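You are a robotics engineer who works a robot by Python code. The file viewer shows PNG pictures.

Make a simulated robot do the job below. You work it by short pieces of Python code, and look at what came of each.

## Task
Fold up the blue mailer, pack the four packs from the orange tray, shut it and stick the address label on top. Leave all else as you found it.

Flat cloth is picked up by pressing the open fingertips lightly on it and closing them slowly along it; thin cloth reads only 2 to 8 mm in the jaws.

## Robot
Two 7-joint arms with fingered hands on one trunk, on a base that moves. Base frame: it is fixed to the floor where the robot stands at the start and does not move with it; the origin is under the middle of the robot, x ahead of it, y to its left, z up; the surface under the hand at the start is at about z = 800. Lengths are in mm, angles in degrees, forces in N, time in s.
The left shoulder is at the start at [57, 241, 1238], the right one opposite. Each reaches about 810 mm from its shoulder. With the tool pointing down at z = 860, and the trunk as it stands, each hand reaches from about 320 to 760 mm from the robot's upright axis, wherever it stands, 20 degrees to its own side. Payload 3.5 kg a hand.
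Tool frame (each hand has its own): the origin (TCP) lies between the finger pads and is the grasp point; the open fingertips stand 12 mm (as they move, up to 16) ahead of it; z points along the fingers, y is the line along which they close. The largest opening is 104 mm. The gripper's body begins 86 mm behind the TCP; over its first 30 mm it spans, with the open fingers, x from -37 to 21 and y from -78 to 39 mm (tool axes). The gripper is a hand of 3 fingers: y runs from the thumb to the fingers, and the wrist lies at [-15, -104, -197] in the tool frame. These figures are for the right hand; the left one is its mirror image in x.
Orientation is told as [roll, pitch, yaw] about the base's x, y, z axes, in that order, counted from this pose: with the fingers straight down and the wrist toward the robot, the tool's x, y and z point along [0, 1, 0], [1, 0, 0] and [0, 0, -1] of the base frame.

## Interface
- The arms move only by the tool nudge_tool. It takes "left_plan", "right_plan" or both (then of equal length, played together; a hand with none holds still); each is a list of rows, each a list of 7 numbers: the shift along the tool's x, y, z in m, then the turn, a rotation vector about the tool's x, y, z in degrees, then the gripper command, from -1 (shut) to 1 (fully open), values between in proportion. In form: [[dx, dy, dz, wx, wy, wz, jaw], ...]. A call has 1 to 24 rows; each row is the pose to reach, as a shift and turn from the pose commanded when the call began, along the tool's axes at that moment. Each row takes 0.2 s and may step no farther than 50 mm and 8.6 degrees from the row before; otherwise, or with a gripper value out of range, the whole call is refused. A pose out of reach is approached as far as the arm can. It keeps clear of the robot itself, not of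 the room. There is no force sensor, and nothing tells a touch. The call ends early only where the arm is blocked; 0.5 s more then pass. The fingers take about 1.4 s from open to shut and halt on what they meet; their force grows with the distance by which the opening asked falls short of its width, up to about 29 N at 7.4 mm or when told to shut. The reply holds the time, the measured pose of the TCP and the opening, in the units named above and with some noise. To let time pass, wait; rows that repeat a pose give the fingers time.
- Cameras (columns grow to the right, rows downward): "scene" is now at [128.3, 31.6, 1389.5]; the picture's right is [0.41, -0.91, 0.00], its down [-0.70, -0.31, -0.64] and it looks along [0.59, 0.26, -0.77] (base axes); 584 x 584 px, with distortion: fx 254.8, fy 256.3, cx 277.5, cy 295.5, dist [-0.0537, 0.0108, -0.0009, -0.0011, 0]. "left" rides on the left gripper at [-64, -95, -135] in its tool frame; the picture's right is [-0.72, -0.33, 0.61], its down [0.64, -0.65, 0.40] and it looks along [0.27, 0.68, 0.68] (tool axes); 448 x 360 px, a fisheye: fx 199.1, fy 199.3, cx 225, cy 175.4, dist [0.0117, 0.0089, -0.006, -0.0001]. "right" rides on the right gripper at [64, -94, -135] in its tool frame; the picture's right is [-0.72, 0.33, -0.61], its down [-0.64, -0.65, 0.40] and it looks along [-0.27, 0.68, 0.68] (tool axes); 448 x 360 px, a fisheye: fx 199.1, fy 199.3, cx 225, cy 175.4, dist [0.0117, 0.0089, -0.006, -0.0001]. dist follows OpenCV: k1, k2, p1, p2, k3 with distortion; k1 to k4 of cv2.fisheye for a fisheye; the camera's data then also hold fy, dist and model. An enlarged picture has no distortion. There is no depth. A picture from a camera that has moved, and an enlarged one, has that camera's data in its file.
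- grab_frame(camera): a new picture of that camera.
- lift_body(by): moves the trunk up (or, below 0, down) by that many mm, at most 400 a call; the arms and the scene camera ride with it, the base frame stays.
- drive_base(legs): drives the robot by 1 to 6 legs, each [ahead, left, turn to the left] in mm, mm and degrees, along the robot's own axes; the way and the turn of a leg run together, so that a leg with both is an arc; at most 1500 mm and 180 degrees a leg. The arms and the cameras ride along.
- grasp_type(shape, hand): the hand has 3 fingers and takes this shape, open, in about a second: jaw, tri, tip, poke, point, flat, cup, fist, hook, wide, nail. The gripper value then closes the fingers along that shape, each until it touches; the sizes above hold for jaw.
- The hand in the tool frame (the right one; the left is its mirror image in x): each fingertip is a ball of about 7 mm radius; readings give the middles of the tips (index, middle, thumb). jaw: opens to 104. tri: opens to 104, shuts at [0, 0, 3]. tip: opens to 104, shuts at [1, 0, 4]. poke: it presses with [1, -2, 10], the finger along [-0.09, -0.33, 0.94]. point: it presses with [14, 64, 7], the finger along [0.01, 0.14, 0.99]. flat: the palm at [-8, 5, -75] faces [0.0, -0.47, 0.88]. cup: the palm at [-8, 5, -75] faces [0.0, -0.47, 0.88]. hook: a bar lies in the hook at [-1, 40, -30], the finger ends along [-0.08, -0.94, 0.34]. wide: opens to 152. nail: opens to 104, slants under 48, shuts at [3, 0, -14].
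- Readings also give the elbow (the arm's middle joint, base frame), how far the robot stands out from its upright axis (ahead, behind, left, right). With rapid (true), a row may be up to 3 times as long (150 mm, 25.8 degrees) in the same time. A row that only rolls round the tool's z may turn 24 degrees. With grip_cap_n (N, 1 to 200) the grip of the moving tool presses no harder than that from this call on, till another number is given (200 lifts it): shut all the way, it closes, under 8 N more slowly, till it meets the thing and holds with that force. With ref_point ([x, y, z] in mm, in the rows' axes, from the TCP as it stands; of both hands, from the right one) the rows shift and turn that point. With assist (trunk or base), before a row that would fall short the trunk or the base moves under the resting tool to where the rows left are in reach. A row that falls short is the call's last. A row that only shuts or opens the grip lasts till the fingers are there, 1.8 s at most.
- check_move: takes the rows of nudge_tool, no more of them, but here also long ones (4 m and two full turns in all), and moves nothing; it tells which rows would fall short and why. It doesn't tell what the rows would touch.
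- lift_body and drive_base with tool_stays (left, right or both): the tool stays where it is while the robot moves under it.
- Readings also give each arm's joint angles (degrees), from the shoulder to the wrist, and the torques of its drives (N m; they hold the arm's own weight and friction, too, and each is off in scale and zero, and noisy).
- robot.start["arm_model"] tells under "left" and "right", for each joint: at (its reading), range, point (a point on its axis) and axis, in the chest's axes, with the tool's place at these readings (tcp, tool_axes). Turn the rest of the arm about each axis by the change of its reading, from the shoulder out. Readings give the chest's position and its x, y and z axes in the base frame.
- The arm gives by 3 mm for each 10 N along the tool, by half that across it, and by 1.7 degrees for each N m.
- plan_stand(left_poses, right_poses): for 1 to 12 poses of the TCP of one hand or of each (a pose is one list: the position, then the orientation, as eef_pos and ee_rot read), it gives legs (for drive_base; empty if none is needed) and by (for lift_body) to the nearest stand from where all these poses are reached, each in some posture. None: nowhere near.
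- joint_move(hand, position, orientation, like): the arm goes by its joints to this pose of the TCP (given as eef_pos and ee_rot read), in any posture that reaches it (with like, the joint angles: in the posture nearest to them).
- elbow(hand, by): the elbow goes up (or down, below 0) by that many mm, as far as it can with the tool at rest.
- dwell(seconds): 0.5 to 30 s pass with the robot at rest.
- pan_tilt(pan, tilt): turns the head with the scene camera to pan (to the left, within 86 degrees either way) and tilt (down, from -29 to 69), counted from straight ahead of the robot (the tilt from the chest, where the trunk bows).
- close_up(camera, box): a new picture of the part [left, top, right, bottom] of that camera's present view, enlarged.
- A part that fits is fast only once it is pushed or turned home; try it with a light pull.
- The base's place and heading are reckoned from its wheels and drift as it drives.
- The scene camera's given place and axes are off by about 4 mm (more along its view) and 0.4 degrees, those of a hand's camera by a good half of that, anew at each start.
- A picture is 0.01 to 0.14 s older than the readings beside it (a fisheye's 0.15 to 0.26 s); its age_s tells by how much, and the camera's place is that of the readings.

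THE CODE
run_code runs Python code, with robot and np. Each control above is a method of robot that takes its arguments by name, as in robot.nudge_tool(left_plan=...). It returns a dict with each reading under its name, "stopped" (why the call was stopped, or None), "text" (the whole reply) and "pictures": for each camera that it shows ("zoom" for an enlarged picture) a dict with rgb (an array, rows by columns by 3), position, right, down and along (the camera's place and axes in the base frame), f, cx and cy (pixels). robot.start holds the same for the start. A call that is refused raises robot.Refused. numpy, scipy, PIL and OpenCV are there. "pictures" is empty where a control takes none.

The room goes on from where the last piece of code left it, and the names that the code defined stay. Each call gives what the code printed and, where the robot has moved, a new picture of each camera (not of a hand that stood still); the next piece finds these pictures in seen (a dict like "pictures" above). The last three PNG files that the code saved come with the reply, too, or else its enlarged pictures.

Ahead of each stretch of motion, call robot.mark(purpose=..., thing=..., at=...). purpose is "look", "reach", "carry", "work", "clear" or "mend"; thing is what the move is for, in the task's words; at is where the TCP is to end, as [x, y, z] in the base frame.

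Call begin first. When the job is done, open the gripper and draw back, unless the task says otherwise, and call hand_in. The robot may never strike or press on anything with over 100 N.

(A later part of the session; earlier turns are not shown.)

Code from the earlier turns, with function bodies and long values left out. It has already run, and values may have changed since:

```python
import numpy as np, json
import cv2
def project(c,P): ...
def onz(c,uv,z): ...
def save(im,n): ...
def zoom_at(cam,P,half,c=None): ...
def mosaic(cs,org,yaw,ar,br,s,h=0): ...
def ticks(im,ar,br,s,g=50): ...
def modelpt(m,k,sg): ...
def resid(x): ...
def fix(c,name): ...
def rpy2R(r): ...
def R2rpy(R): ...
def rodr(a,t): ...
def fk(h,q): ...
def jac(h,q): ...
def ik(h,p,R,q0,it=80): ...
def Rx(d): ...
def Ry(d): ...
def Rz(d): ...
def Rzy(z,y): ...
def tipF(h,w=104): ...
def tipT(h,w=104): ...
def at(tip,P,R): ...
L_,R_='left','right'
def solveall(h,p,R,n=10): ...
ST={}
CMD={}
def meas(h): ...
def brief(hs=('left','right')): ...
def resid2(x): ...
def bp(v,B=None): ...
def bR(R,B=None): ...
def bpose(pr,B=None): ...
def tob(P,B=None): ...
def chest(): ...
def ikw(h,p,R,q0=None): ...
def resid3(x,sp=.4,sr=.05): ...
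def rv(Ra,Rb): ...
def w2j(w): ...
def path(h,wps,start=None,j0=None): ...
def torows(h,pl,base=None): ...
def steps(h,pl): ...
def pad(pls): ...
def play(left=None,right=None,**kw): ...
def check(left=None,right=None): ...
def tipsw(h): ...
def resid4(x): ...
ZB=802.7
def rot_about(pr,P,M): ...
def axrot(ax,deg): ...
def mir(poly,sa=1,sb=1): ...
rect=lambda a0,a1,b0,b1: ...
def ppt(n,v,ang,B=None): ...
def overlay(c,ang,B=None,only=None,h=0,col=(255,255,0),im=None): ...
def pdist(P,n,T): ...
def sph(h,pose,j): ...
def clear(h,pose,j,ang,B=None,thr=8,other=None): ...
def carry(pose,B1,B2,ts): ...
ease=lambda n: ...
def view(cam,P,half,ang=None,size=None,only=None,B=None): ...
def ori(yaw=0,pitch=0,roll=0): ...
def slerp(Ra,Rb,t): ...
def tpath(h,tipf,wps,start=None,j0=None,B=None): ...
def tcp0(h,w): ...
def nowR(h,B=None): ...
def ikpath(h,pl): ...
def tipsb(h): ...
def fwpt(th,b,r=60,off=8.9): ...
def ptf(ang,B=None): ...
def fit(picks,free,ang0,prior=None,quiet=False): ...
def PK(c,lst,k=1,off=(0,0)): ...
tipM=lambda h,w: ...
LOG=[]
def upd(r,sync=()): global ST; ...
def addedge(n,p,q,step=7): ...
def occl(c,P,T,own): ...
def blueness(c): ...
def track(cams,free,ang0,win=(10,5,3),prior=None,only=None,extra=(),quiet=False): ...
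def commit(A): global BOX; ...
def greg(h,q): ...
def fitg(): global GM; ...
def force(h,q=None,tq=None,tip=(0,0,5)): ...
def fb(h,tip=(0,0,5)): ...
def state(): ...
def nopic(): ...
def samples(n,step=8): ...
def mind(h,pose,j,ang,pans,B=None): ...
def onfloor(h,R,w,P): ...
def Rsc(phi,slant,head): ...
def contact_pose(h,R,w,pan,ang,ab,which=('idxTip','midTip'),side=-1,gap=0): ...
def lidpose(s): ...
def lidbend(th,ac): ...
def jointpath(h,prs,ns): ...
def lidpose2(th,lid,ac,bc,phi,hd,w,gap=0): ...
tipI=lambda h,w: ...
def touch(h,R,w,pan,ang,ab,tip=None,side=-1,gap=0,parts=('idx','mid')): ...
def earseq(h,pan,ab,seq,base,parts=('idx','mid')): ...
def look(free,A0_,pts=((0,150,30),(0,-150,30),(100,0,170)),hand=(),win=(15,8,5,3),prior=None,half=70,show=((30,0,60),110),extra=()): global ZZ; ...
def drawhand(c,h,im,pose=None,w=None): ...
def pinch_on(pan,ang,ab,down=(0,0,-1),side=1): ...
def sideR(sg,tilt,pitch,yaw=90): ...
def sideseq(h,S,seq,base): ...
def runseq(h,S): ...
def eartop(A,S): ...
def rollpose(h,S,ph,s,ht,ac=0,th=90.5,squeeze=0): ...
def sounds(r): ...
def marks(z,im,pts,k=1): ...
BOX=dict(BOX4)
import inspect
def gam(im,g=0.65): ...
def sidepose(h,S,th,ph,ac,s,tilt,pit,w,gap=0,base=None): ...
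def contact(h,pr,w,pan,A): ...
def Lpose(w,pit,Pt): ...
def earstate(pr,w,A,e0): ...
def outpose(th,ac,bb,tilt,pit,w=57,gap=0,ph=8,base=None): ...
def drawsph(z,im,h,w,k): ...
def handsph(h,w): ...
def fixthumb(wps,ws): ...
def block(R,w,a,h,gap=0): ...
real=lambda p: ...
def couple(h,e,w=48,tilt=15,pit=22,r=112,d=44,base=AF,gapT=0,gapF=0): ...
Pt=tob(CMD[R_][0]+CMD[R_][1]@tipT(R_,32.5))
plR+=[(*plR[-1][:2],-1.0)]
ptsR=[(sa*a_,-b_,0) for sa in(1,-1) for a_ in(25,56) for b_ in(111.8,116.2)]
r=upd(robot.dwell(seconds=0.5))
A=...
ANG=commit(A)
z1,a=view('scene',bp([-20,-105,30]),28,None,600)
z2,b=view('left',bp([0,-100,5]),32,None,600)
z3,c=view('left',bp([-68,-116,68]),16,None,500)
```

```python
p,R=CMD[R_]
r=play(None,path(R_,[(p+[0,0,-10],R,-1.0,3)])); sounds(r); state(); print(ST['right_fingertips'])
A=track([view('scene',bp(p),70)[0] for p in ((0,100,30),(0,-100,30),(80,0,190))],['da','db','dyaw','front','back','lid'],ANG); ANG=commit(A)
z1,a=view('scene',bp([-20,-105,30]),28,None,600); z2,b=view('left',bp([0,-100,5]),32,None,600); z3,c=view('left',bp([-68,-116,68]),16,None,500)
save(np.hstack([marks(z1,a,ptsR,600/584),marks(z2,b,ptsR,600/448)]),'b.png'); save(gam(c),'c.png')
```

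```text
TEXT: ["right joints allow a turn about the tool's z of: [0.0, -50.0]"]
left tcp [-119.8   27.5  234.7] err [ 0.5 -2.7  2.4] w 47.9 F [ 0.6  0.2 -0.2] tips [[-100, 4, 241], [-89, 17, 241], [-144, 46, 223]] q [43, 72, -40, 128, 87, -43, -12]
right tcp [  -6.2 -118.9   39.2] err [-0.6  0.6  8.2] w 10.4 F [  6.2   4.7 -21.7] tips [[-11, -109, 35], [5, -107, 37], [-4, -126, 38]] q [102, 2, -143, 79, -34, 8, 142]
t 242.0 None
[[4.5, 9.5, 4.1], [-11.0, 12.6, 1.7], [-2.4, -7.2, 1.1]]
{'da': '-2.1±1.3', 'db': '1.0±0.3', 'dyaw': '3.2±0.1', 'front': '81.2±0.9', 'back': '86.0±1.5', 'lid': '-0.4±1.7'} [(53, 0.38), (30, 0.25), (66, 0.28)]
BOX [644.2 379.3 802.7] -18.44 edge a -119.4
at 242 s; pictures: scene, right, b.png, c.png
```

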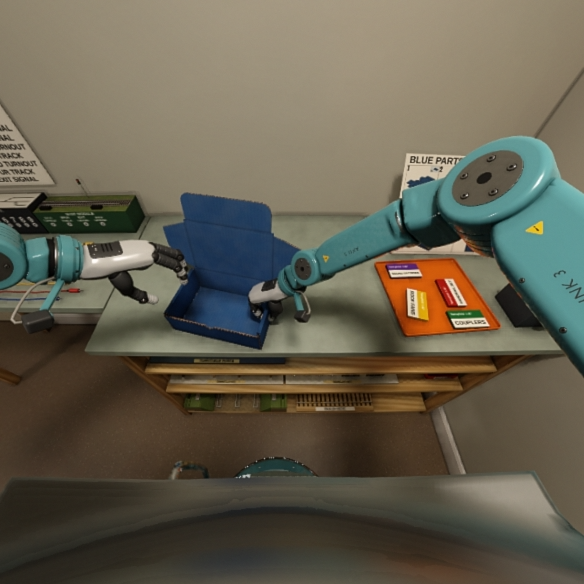

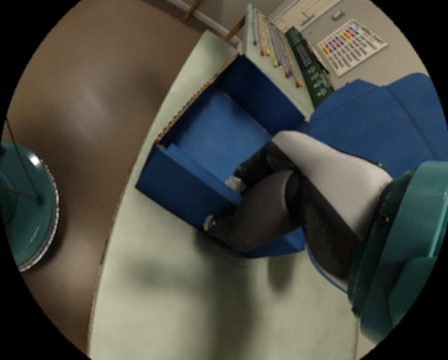

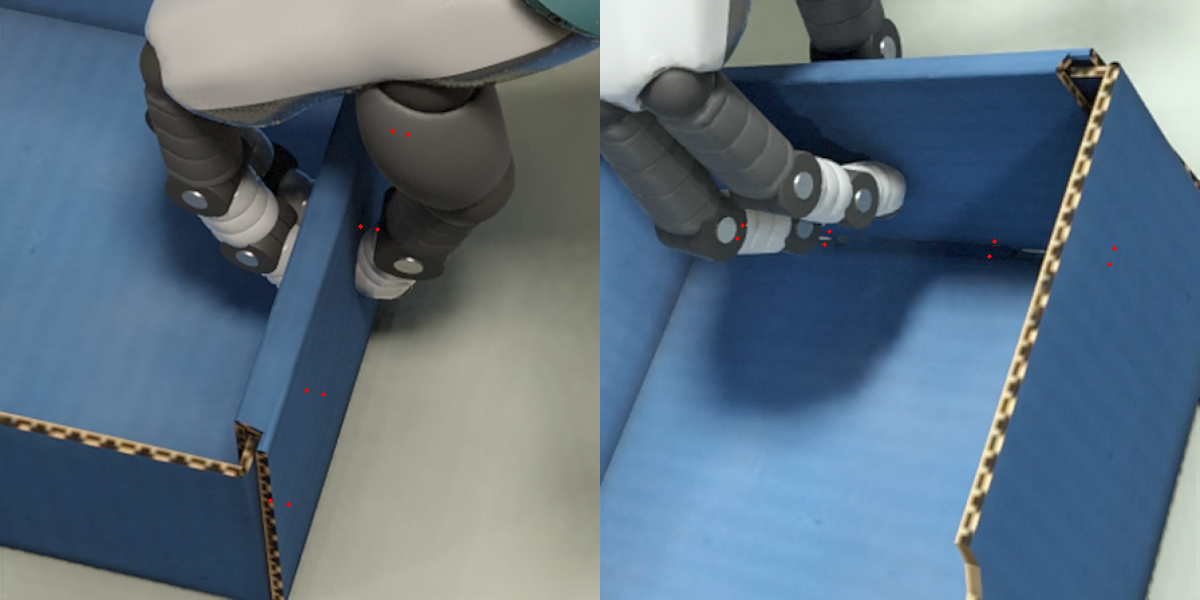

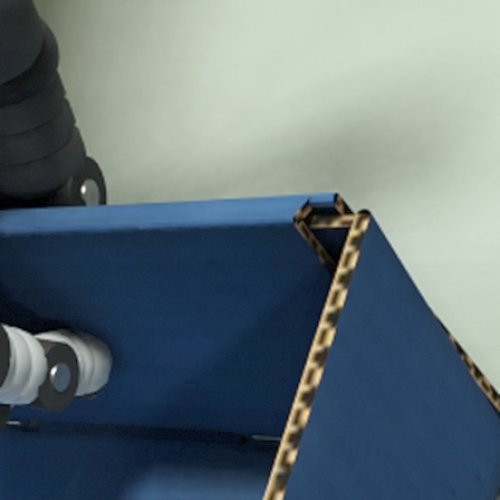

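```python
A=look(['da','db','dyaw','front','back','lid','roll','tilt','dh'],{**ANG,'front':84.5,'back':84.5,'lid':0,'edge':0},pts=((0,100,30),(0,-100,30),(80,0,190)),hand=[('left',(0,-60,40),75)],show=((0,0,60),95),win=(20,12,6,3),prior={'roll':5,'tilt':5,'dh':10,'front':1,'back':1})
z3,c=view('left',bp([-68,-116,68]),12,None,600); z4,d=view('scene',bp([-70,-116,68]),9,None,600)
save(np.hstack([gam(c),gam(d)]),'c.png')
```

```text
{'da': '-6.3±0.6', 'db': '-0.9±0.3', 'dyaw': '0.0±0.1', 'front': '79.6±0.5', 'back': '85.4±0.6', 'lid': '2.2±0.8', 'roll': '-0.1±0.1', 'tilt': '-2.6±0.2', 'dh': '3.9±0.3'} [(60, 0.45), (30, 0.32), (72, 0.22), (54, 0.71)]
at 242 s; pictures: a.png, c.png
```

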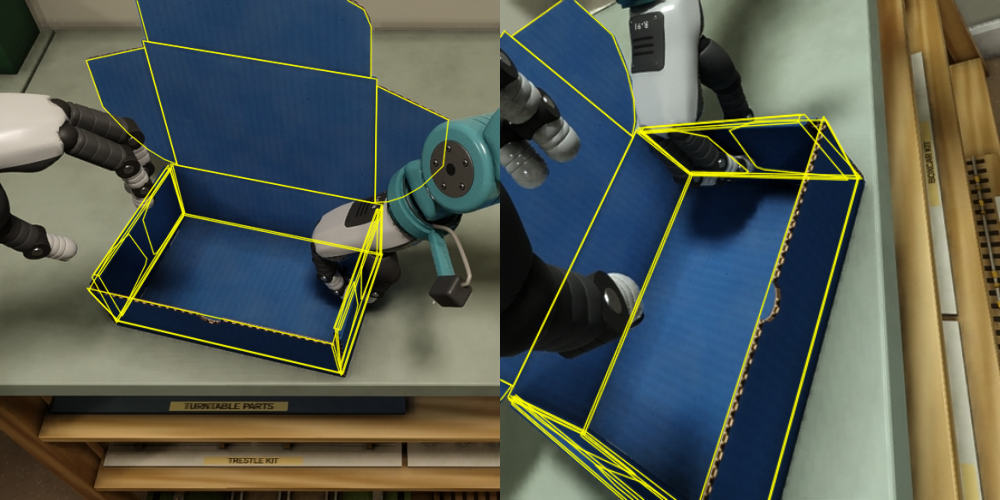

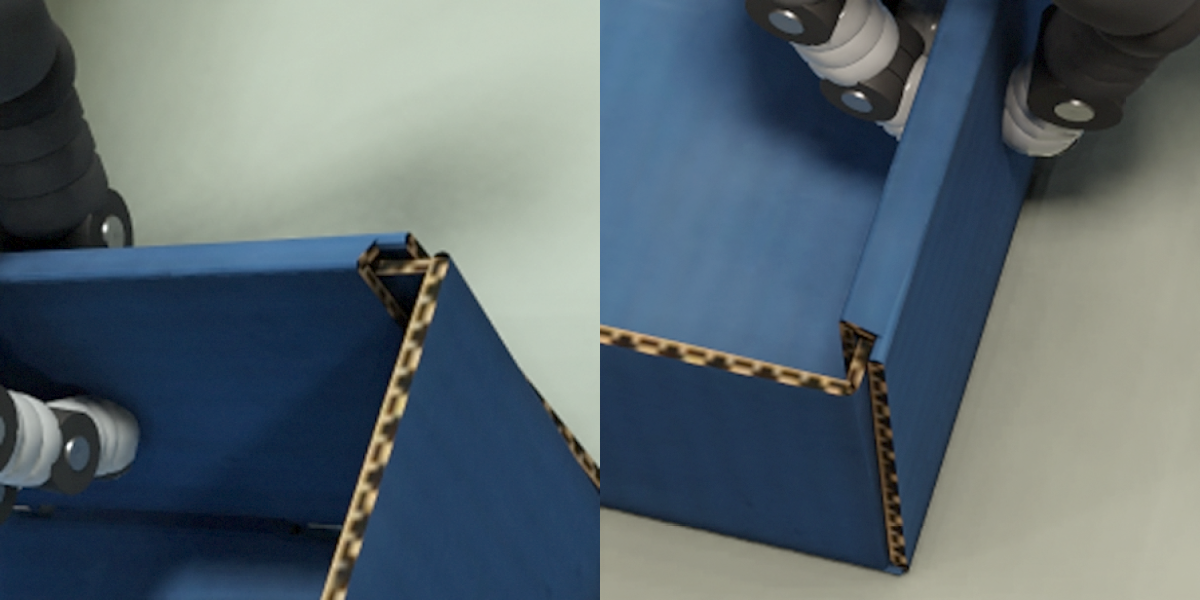

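```python
A=look(['da','db','dyaw','front','back','lid'],{**ANG,'front':84.5,'back':86,'lid':0,'sR':72,'iR':108,'da':-3},pts=((0,100,30),(0,-100,30),(80,0,190)),hand=[('left',(-10,-60,30),70)],show=((0,0,60),95),win=(15,10,6,3),prior={'front':2,'back':4})
ANG=commit(A); print([tob(t).round(1) for t in tipsw(R_)])
Rr=(*meas(R_),w2j(10))
for yaw,tilt,pit,ac in ((-90,20,-4,-54),(-82,25,-4,-56),(-82,32,-4,-56),(-70,25,-4,-56)):
    R=Ry(-tilt)@ori(yaw,pit); p=np.array([ac,-114.5,89])-R@tipF(L_,48)
    print(yaw,tilt,[(p+R@s[1]).round().tolist() for s in handsph(L_,48) if 'Tip' in s[0]],clear(L_,bpose((p,R)),w2j(48),ANG,None,20,Rr),[np.round(x).tolist() for x in ikw(L_,*bpose((p,R)))])
```

```text
{'da': '-6.0±0.4', 'db': '-1.0±0.2', 'dyaw': '0.2±0.1', 'front': '85.3±0.3', 'back': '82.8±0.6', 'lid': '2.0±0.8'} [(61, 0.46), (34, 0.4), (72, 0.42), (40, 0.4)]
BOX [638.2 380.3 802.7] -18.24 edge a -113.3
[array([  -8.9, -108.9,   34.6]), array([   6.8, -106.9,   36.9]), array([  -3.4, -125.9,   38.5])]
-90 20 [[-62.0, -114.0, 86.0], [-46.0, -114.0, 92.0], [-58.0, -52.0, 94.0]] ['front:idxTip 16', 'eFR:idxTip 8', 'oR:idxTip 5', 'sR:idxTip 1', 'iR:idxTip 2', 'hand:mid 14'] [[54.0, 37.0, -65.0, 107.0, 69.0, -60.0, -51.0], 0.0, 37.0]
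-82 25 [[-64.0, -116.0, 85.0], [-48.0, -113.0, 93.0], [-69.0, -53.0, 90.0]] ['front:thTip 13', 'eFR:idxTip 7', 'oR:idxTip 4', 'sR:idxTip 0', 'iR:idxTip 2', 'hand:mid 16'] [[47.0, 40.0, -63.0, 114.0, 58.0, -54.0, -42.0], 0.0, 30.0]
-82 32 [[-63.0, -116.0, 85.0], [-49.0, -113.0, 93.0], [-69.0, -53.0, 88.0]] ['front:thTip 12', 'eFR:idxTip 6', 'oR:idxTip 3', 'sR:idxTip -0', 'iR:idxTip 1'] [[43.0, 42.0, -62.0, 118.0, 49.0, -49.0, -42.0], 0.0, 26.0]
-70 25 [[-63.0, -117.0, 86.0], [-49.0, -112.0, 92.0], [-80.0, -56.0, 84.0]] ['front:thTip 4', 'eFR:idxTip 7', 'oR:idxTip 4', 'sR:idxTip 1', 'iR:idxTip 2', 'hand:mid 13'] [[42.0, 41.0, -61.0, 118.0, 47.0, -51.0, -26.0], 0.0, 26.0]
at 242 s; pictures: a.png
```

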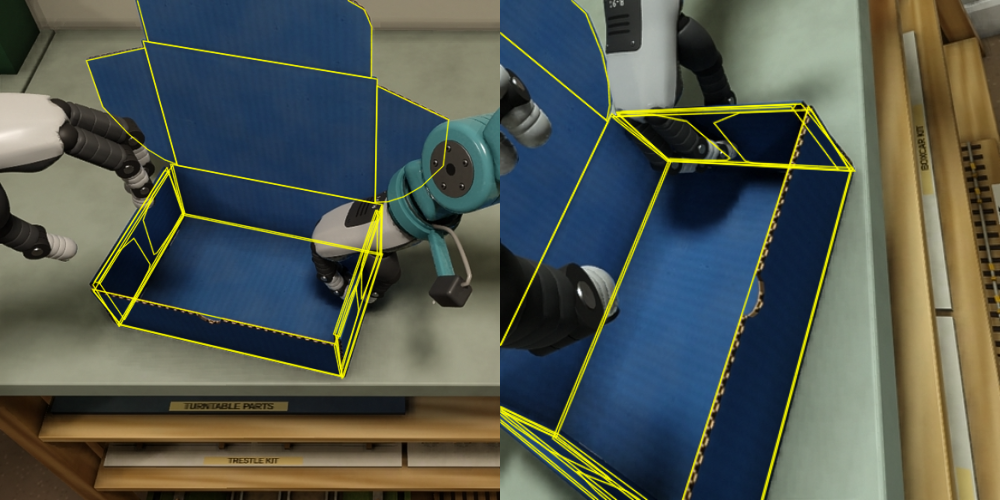

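```python
Rl=Ry(-24)@ori(-86,-4); off=np.array(ST['left_fingertips'][0]); tipI=lambda h,w: np.array([-6 if h==L_ else 6,w/2+7,3.5])
Ra=nowR(L_); print(np.linalg.norm(rv(Ra,Rl)),tob(CMD[L_][0]+CMD[L_][1]@tipI(L_,48)))
plL=tpath(L_,tipI,[([-72,-100,130],slerp(Ra,Rl,.85),48,6),([-61,-113.5,94],Rl,48,3),([-61,-113.5,74],Rl,48,3)])
for i,(p,R,j) in enumerate(plL): print(i,clear(L_,(p,R),j,ANG,None,14,Rr),end='')
check(plL,None)
robot.mark(purpose="work",thing="top of the right side wall of the blue mailer",at=plL[-1][0].tolist())
r=play(plL,None); sounds(r); state(); print(fb(L_,tipI(L_,48)))
z3,c=view('right',bp([-60,-116,70]),30,None,600); z4,d=view('scene',bp([-65,-116,68]),12,None,600)
save(np.hstack([gam(c),gam(d)]),'c.png')
```

```text
49.822109831877285 [-91.5141325   12.17163    238.55082902]
0 []1 []2 []3 []4 []5 []6 ['hand:midTip 12']7 ['hand:mid 11']8 ['oR:idxTip 13', 'sR:idxTip 9', 'iR:idxTip 10', 'hand:mid 12']9 ['eFR:idxTip 8', 'oR:idxTip 5', 'sR:idxTip 1', 'iR:idxTip 2']10 ['front:idxTip 14', 'eFR:idxTip 1', 'oR:idxTip -1', 'sR:idxTip -6', 'iR:idxTip -5']11 ['front:idx 12', 'eFR:idxTip -3', 'oR:idxTip -2', 'sR:idxTip -6', 'iR:idxTip -7']left steps [32.4  7.1] 12
every row is in reach
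left fingertips at the last pose, as now bent (base frame): [[545.0, 291.0, 877.0], [561.0, 287.0, 884.0], [564.0, 351.0, 883.0]]
TEXT: ["left joints allow a turn about the tool's z of: [160.0, -110.0]"]
left tcp [-59.4 -87.1  88.6] err [ 0.4 -4.6  7.9] w 48.3 F [  2.4   2.8 -12.4] tips [[-60, -120, 82], [-45, -117, 89], [-62, -55, 87]] q [50, 39, -64, 111, 63, -54, -48]
right tcp [  -4.3 -117.5   40. ] err [0.3 1.7 9. ] w 10.4 F [  2.9   2.5 -17.9] tips [[-11, -108, 37], [8, -106, 38], [-5, -126, 40]] q [102, 2, -143, 79, -34, 8, 142]
t 244.9 None
[  1.8   1.6 -11.7]
at 245 s; pictures: scene, left, c.png
```

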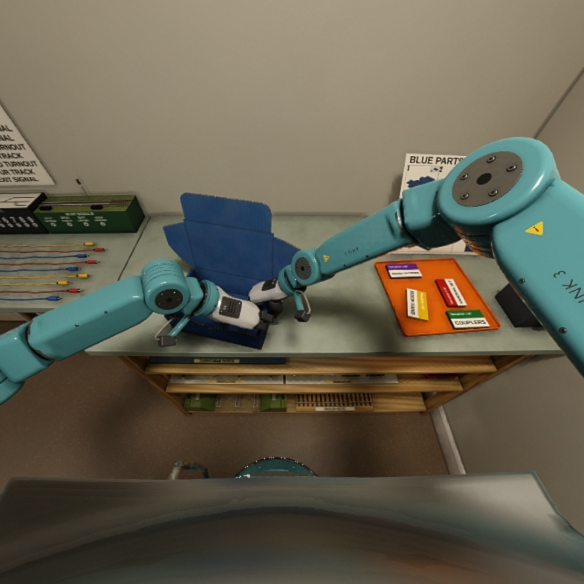

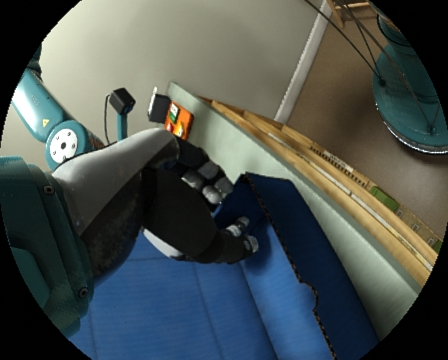

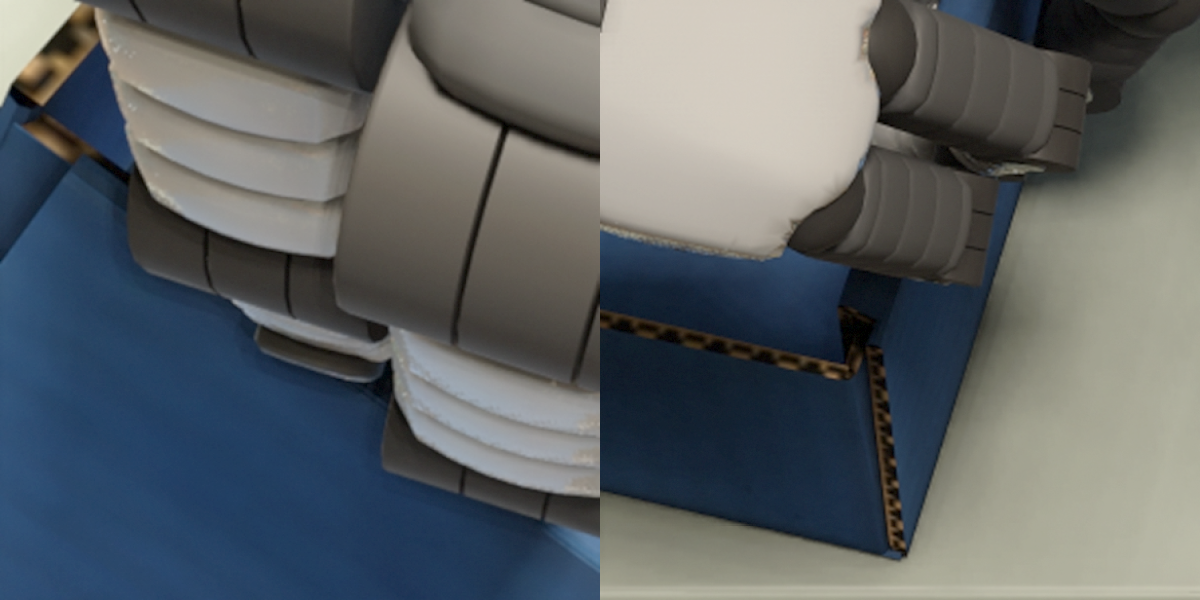

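```python
plL=tpath(L_,tipI,[([-60,-112,91],Rl,48,2),([-60,-110.5,85],Rl,48,1),([-60,-102,68],Rl,48,3)])
r=play(plL,None); sounds(r); state(); print(fb(L_,tipI(L_,48)))
z3,c=view('right',bp([-72,-116,70]),10,None,600); z4,d=view('scene',bp([-65,-116,68]),12,None,600)
save(np.hstack([gam(c),gam(d,.5)]),'c.png')
```

```text
TEXT: ["left joints allow a turn about the tool's z of: [210.0, -110.0]"]
left tcp [-58.1 -73.   77.8] err [ 0.7 -2.   3.1] w 47.4 F [ 0.2 -1.7 -3.7] tips [[-60, -103, 71], [-43, -103, 78], [-60, -41, 77]] q [49, 40, -64, 109, 64, -53, -50]
right tcp [  -4.2 -117.5   39.9] err [0.4 1.6 8.9] w 10.4 F [  4.1   3.7 -19.5] tips [[-11, -108, 37], [8, -106, 38], [-5, -126, 39]] q [102, 2, -143, 79, -34, 8, 142]
t 246.5 None
[-0.1 -2.  -3.4]
at 247 s; pictures: scene, left, c.png
```

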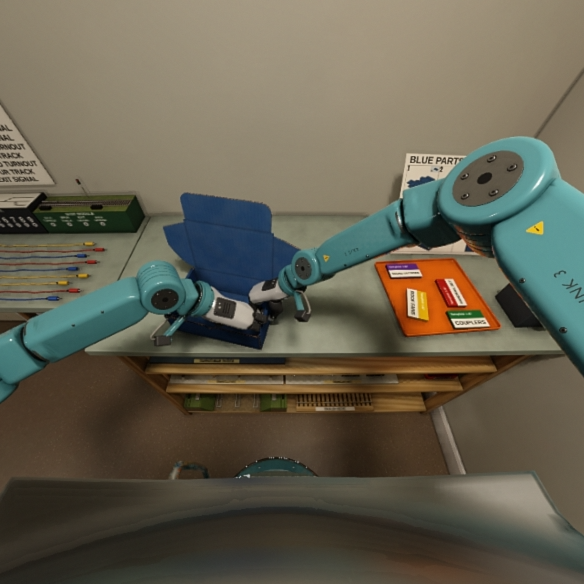

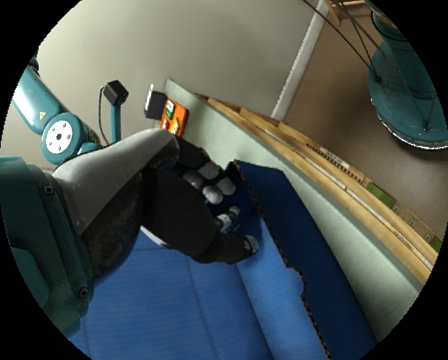

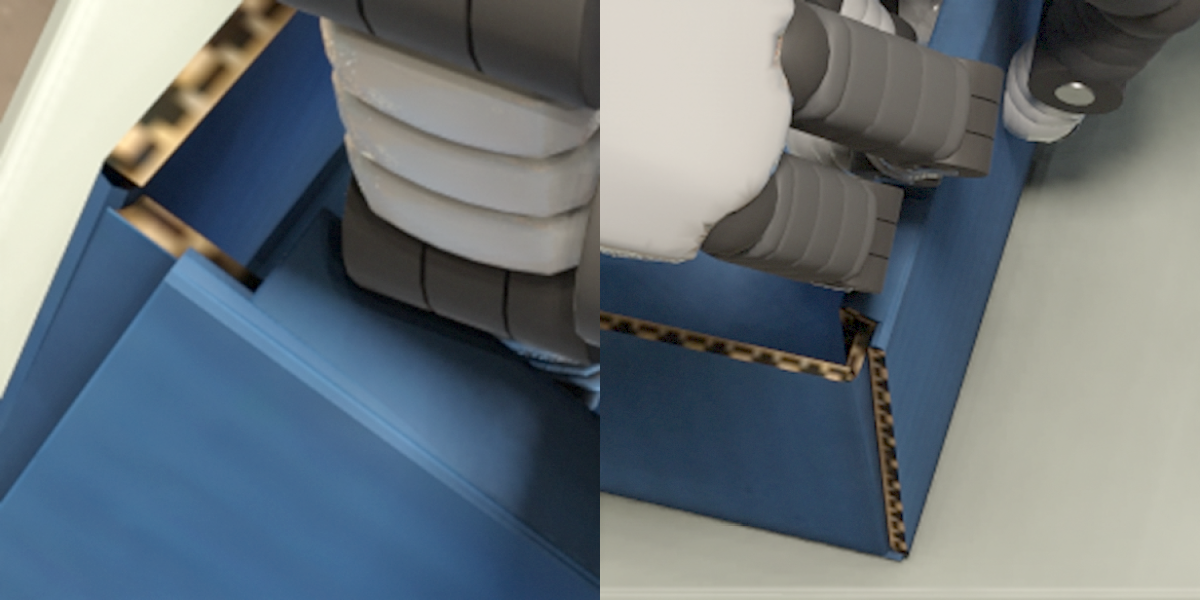

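```python
r=play(None,[(*CMD[R_],-1.0)],grip_cap_n=9); state()
z4,d=view('scene',bp([-65,-116,68]),12,None,600); z3,c=view('right',bp([-72,-116,70]),10,None,600)
save(np.hstack([gam(c),gam(d,.5)]),'c.png')
A=track([view('scene',bp(p),70)[0] for p in ((0,100,30),(0,-100,30),(80,0,190))],['da','db','dyaw','back'],ANG)
```

```text
left tcp [-58.3 -71.   77.7] err [ 0.5 -0.1  3. ] w 47.5 F [ 1.  -2.1 -3.6] tips [[-59, -101, 71], [-44, -101, 78], [-61, -39, 77]] q [49, 40, -64, 109, 64, -53, -50]
right tcp [  -4.2 -118.3   39.3] err [0.5 0.9 8.3] w 11.6 F [  4.7   3.  -18.3] tips [[-9, -108, 36], [8, -107, 37], [-4, -127, 39]] q [102, 2, -143, 79, -34, 8, 142]
t 247.2 None
{'da': '0.8±0.2', 'db': '-0.0±0.2', 'dyaw': '0.1±0.1', 'back': '83.0±0.1'} [(45, 0.35), (31, 0.32), (79, 0.45)]
at 247 s; pictures: scene, c.png
```

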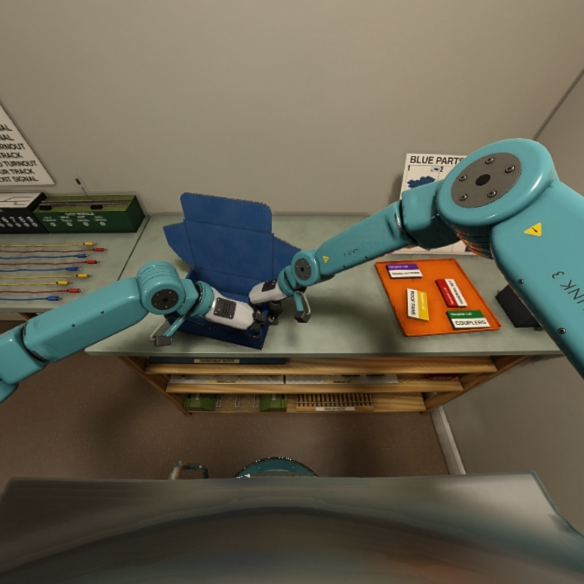

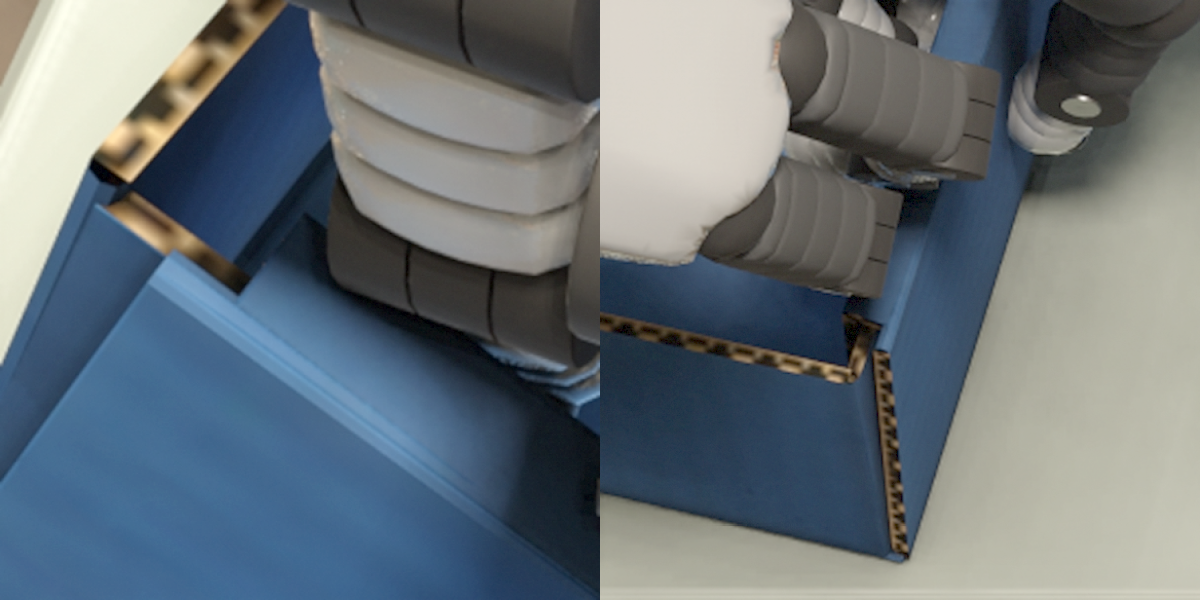

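```python
ANG=commit(A)
Rv=Ry(-18)@ori(-87,20)
tipV=lambda h,w: np.array([0,-w/2-5.,1.8])
Pn=tob(CMD[L_][0]+CMD[L_][1]@tipV(L_,48)); print(Pn)
plL=tpath(L_,tipV,[([-60,-58,100],slerp(nowR(L_),Rv,.3),30,2),([-57,-106,97],Rv,3,3),([-57,-109.5,87],Rv,3,1),([-57,-106,70],Rv,3,3)])
for i,(p,R,j) in enumerate(plL): print(i,clear(L_,(p,R),j,ANG,None,8,Rr),end='')
r=play(plL,None); sounds(r); state(); print(fb(L_,tipV(L_,3)))
z4,d=view('scene',bp([-65,-116,68]),12,None,600); z3,c=view('right',bp([-66,-116,74]),14,None,600)
save(np.hstack([gam(c),gam(d,.5)]),'c.png')
```

```text
BOX [638.9 380.1 802.7] -18.13 edge a -114.1
[-61.61635666 -41.85362569  74.11242247]
0 []1 []2 []3 []4 []5 ['oR:idxTip 7', 'sR:thTip 3', 'iR:thTip 3']6 ['eFR:thTip 4', 'oR:idxTip 0', 'sR:thTip -0', 'iR:thTip -2']7 ['eFR:idxTip -1', 'oR:idxTip -4', 'sR:idxTip -3', 'iR:thTip -1']8 ['eFR:idxTip -5', 'oR:idxTip -7', 'sR:midTip -6', 'iR:midTip -2']TEXT: ["left joints allow a turn about the tool's z of: [220.0, -110.0]"]
left tcp [ -57.3 -114.1   78.7] err [ 0.7 -2.7  4.9] w 5.5 F [ 1.5  1.6 -7.5] tips [[-62, -125, 77], [-45, -122, 80], [-56, -105, 73]] q [44, 35, -57, 94, 100, -52, -84]
right tcp [  -5.1 -117.3   35.4] err [0.6 1.9 4.4] w 11.3 F [ 2.3  0.1 -9.7] tips [[-10, -106, 32], [7, -105, 32], [-6, -126, 34]] q [101, 2, -143, 78, -35, 8, 142]
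t 249.7 None
[ 1.5  1.7 -7.7]
at 250 s; pictures: scene, left, c.png
```

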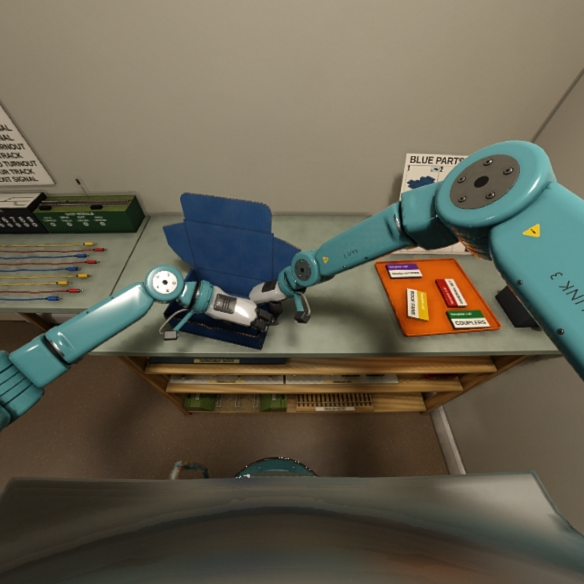

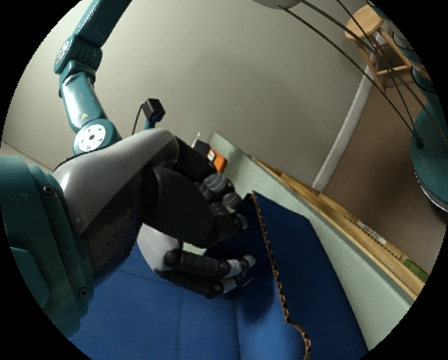

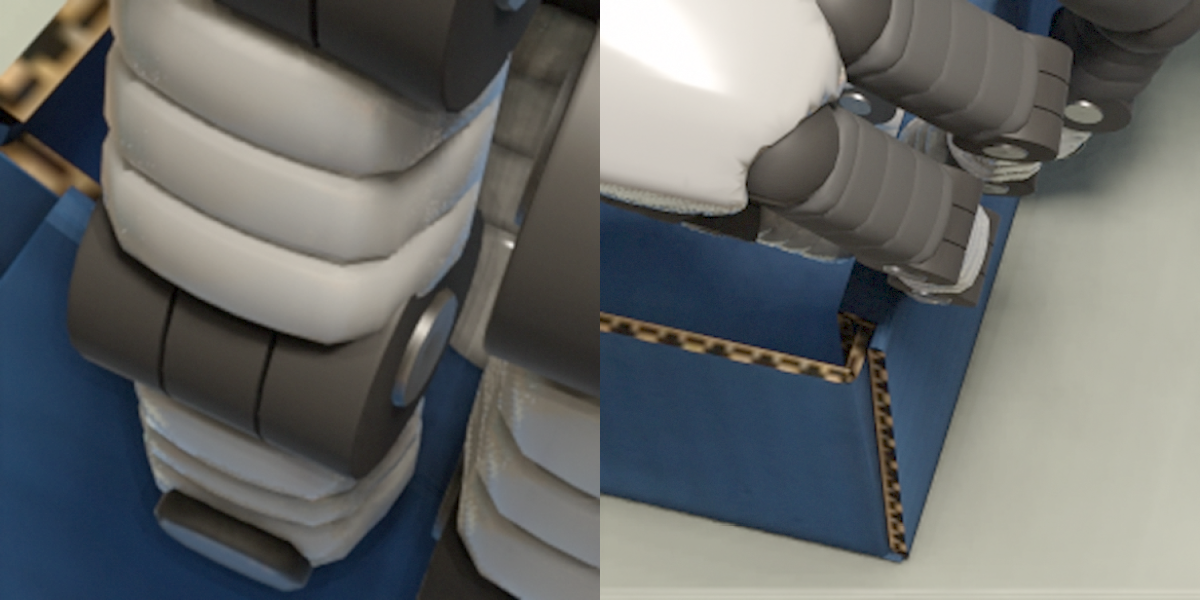

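```python
c0=tob(CMD[L_][0]); Ra=nowR(L_); Rw=ori(-88,20); RwB=Rz(BOX['yaw']).T@Rw; Pw=tob(np.array([560,455,1060.])); print(Pw)
plL=tpath(L_,tcp0,[(c0+[0,0,9],Ra,18,1),(c0+[-4,6,45],Ra,36,2),(Pw,RwB,48,7)])
for i,(p,R,j) in enumerate(plL): print(i,clear(L_,(p,R),j,ANG,None,8,Rr),end='')
robot.mark(purpose="clear",thing="right side wall of the blue mailer",at=plL[-1][0].tolist())
r=play(plL,None,grip_cap_n=200); state()
A=look(['da','db','dyaw','front','back','lid'],{**ANG,'sR':90,'iR':90},pts=((0,100,30),(0,-100,30),(80,0,190)),hand=[('left',(-10,-60,30),60)],show=((0,0,60),95),win=(12,6,3)); ANG=commit(A)
z2,b=view('left',bp([0,-110,8]),26,None,700); z4,d=view('scene',bp([-65,-116,68]),12,None,700)
save(np.hstack([marks(z2,b,ptsR,700/448),gam(d,.6)]),'c.png')
```

```text
[-98.35278219  46.65584802 257.3       ]
0 ['oR:idxTip 4', 'sR:idxTip 4', 'iR:idxTip 8']1 []2 []3 []4 []5 []6 []7 []8 []9 []left tcp [-97.3  44.5 259.8] err [ 1.  -2.2  2.5] w 46.4 F [ 0.3  0.1 -0.4] tips [[-93, 14, 267], [-76, 20, 267], [-107, 71, 246]] q [56, 61, -44, 104, 120, -67, -54]
right tcp [  -4.7 -116.9   35. ] err [1.  2.2 4. ] w 11.9 F [ 3.   0.1 -7.7] tips [[-10, -105, 32], [8, -105, 32], [-5, -126, 34]] q [101, 2, -143, 78, -35, 8, 142]
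t 252.8 None
{'da': '1.0±0.5', 'db': '0.5±0.2', 'dyaw': '0.2±0.1', 'front': '84.3±0.4', 'back': '84.4±0.5', 'lid': '0.5±0.6'} [(53, 0.57), (33, 0.35), (66, 0.27), (44, 1.42)]
BOX [640.1 380.2 802.7] -17.91 edge a -115.2
at 253 s; pictures: scene, left, a.png, c.png
```

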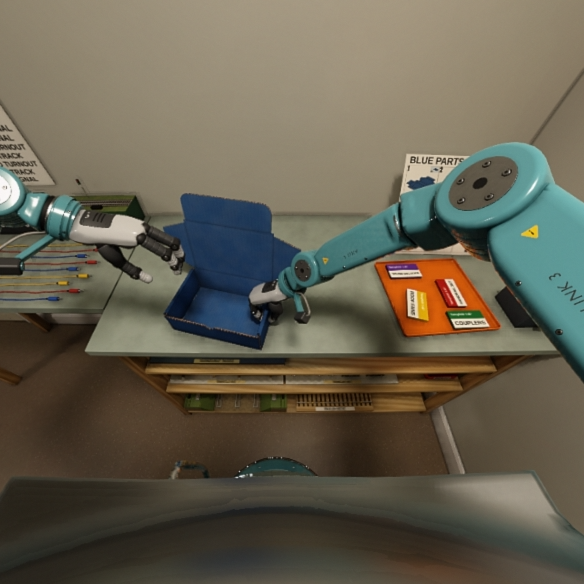

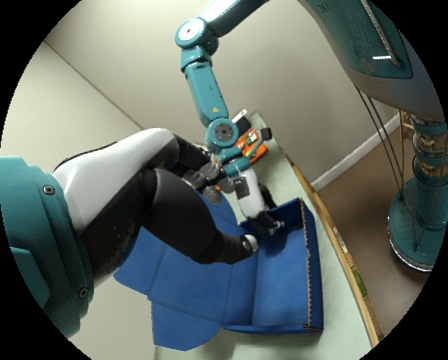

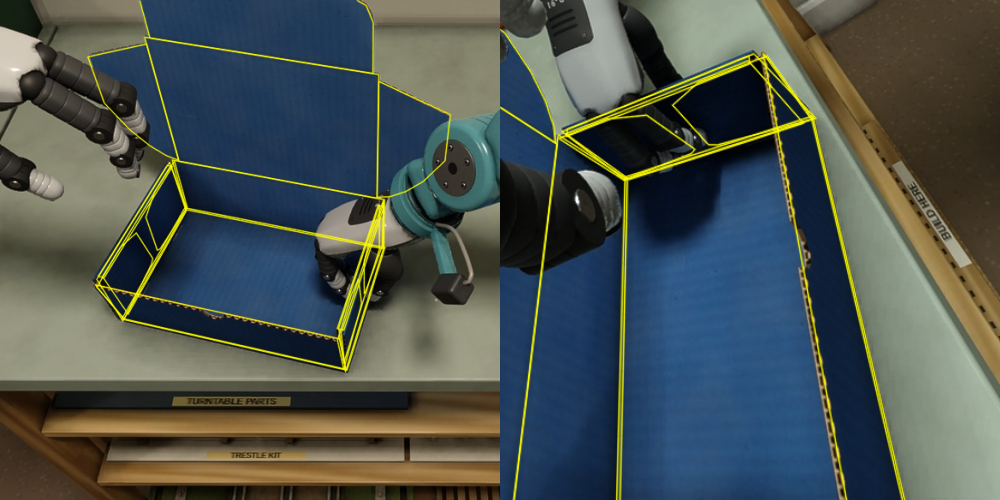

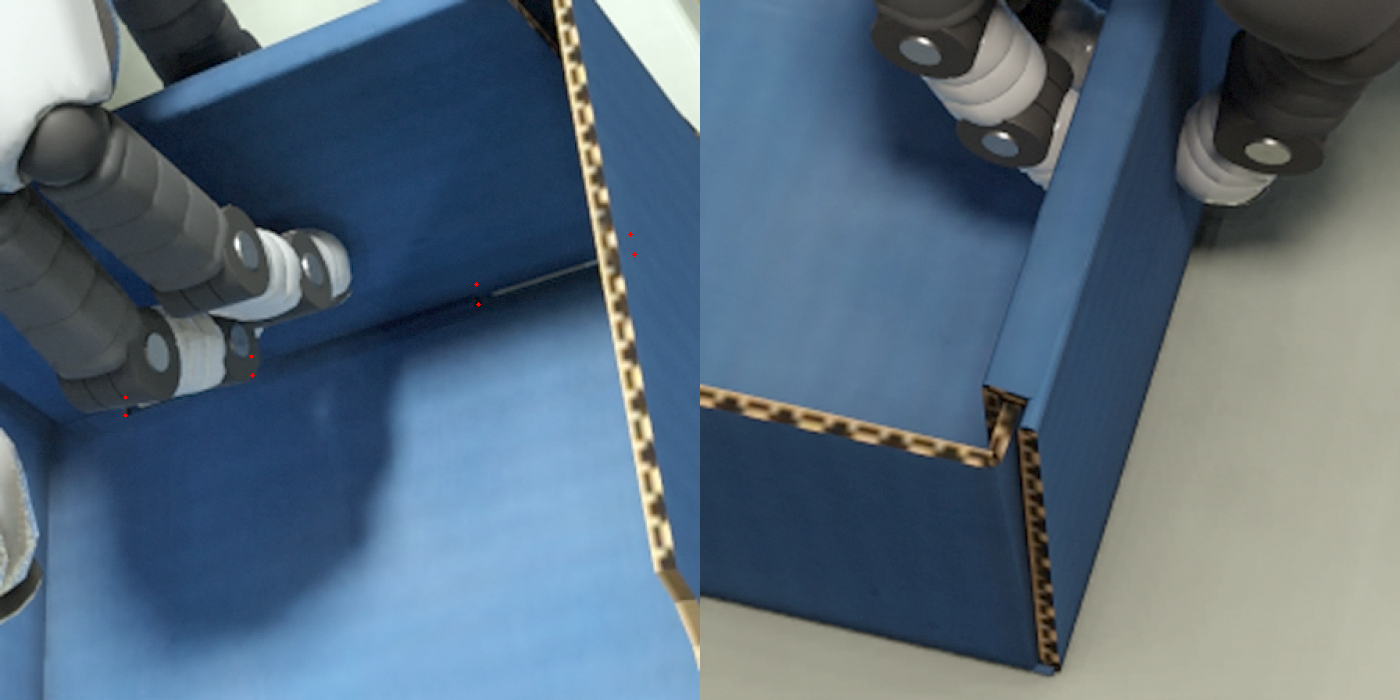

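```python
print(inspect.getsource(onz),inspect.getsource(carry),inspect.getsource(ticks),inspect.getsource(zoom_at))
z,a=view('scene',np.array([660,-210,810.]),70,None,None)
save(ticks(cv2.resize(a,(1168,1168),interpolation=cv2.INTER_CUBIC)) if 1 else a,'a.png'); ZT=z
```

```text
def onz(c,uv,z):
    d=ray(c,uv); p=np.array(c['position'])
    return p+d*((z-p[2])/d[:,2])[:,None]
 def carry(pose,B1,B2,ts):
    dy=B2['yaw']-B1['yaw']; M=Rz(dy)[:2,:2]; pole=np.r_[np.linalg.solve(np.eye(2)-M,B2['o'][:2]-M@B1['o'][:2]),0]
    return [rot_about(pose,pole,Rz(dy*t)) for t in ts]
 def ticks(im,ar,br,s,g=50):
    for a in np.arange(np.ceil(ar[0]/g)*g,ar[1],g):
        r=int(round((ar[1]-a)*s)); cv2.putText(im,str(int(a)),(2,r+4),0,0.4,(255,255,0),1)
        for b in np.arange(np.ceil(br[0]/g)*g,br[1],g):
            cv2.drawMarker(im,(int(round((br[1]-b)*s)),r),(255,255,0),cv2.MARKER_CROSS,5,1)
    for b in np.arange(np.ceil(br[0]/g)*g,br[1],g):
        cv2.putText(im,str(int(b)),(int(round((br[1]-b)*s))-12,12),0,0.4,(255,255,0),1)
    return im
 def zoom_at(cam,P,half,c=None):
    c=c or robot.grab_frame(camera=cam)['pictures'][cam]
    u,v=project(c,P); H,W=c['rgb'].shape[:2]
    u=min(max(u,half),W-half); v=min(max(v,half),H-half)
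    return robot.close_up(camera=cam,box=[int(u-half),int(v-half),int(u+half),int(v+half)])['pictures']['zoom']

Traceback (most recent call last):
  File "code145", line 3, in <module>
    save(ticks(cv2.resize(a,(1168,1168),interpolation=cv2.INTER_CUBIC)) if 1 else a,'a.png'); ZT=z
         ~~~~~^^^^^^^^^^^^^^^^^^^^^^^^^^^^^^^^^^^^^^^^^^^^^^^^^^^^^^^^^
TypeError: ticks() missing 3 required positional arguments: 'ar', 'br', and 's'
at 253 s; pictures: 1150_zoom.png
```

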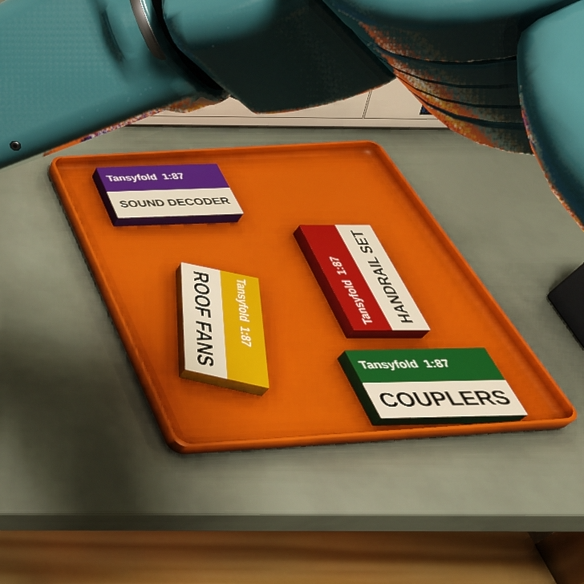

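```python
ZT=z
def topview(c,xr,yr,zz,s=3):
    X,Y=np.meshgrid(np.arange(xr[1],xr[0],-1/s),np.arange(yr[1],yr[0],-1/s),indexing='ij')
    uv=project(c,np.c_[X.ravel(),Y.ravel(),np.full(X.size,zz)]).reshape(*X.shape,2).astype(np.float32)
    return ticks(cv2.remap(c['rgb'],uv[...,0],uv[...,1],cv2.INTER_CUBIC),xr,yr,s)
save(topview(z,(490,840),(-390,-50),816,2.8),'a.png')
print(onz(z,np.array([[53,160],[176,447],[576,416],[374,143]],float),816).round())
BT=dict(o=np.array([607.,104,ZB]),yaw=-4.4)
p0,R0_=CMD[R_]; pm=meas(R_)[0]; lift=pm[2]-p0[2]
pe=bp(tob(p0),BT)+[0,0,lift]; Re_=Rz(BT['yaw']-BOX['yaw']+1.5)@R0_
es=ease(11); dr=[(p0+(pe-p0)*t+[0,0,lift*(1-t)+1.0*np.sin(np.pi*t)],slerp(R0_,Re_,t),-1.0) for t in es]
check(None,dr); ikpath(R_,dr)
```

```text
[[ 796.  -84.  816.]
 [ 533.  -82.  816.]
 [ 536. -357.  816.]
 [ 796. -354.  816.]]
right steps [34.5  1.8] 11
every row is in reach
right fingertips at the last pose, as now bent (base frame): [[587.0, -4.0, 835.0], [604.0, -4.0, 835.0], [591.0, -25.0, 837.0]]
right ik worst err 0 min margin 2 end q [65, 46, -77, 70, -72, 61, 104]
at 253 s; pictures: scene, a.png
```

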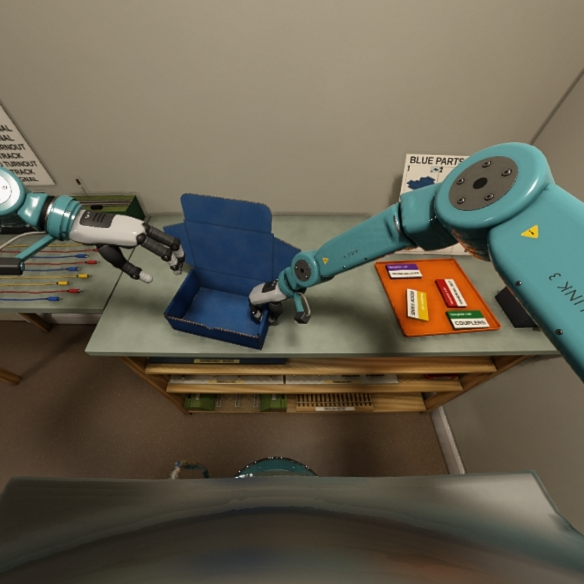

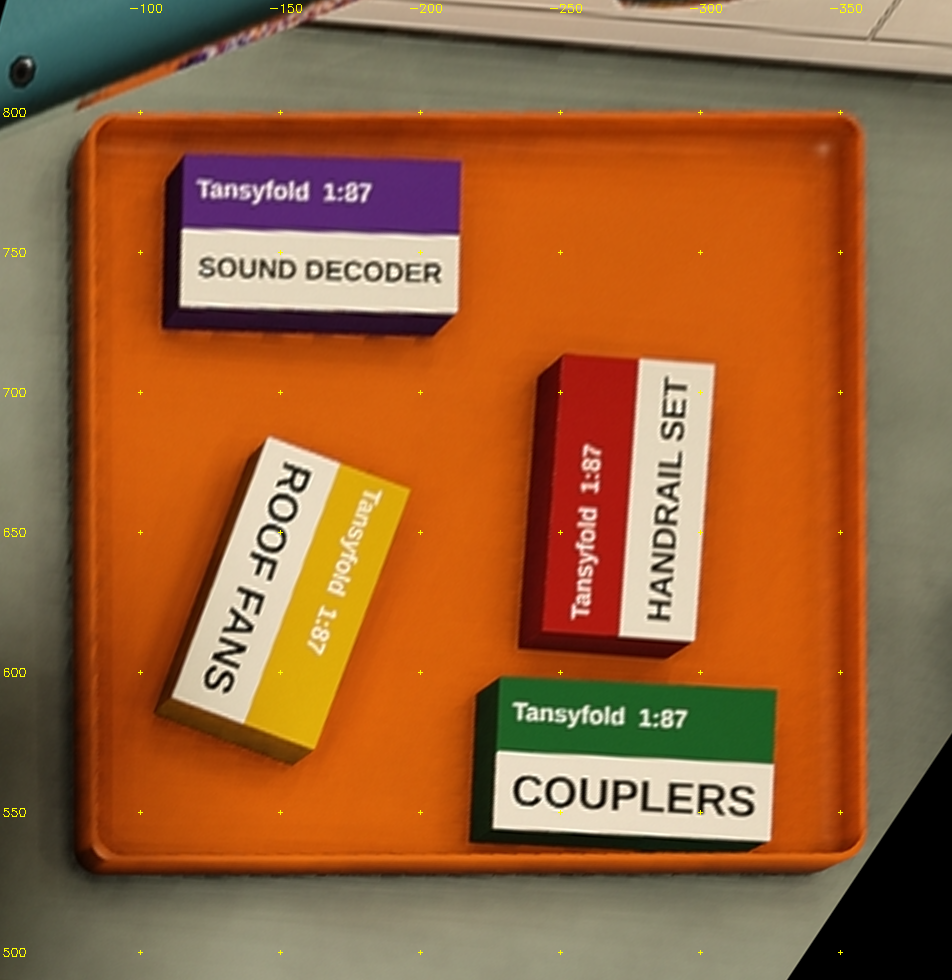

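```python
robot.mark(purpose="carry",thing="blue mailer",at=dr[-1][0].tolist())
r=play(None,dr,grip_cap_n=200); BOX=dict(BT); state()
A=look(['da','db','dyaw','front','back','lid'],{**ANG,'back':84.4,'lid':0.5},pts=((0,100,30),(0,-100,30),(80,0,190)),show=((0,0,60),95),win=(25,12,6,3)); ANG=commit(A)
```

```text
left tcp [-72.9 344.1 259.6] err [ 0.9 -2.2  2.3] w 46.4 F [ 0.4 -0.3 -0.4] tips [[-76, 313, 266], [-58, 316, 267], [-76, 372, 246]] q [56, 61, -44, 104, 120, -67, -54]
right tcp [  -6.1 -119.3   35.7] err [1.1 0.3 0.7] w 9.1 F [ 2.  -0.8 -2.1] tips [[-12, -110, 33], [6, -107, 32], [-5, -127, 34]] q [88, 44, -120, 70, -40, 46, 91]
t 255.5 None
{'da': '-13.5±0.6', 'db': '0.0±0.3', 'dyaw': '6.0±0.1', 'front': '85.1±0.5', 'back': '84.2±0.6', 'lid': '0.2±0.6'} [(43, 0.37), (53, 0.43), (81, 0.24)]
BOX [593.5 105.1 802.7] 1.58 edge a -89.9
at 255 s; pictures: scene, right, a.png
```

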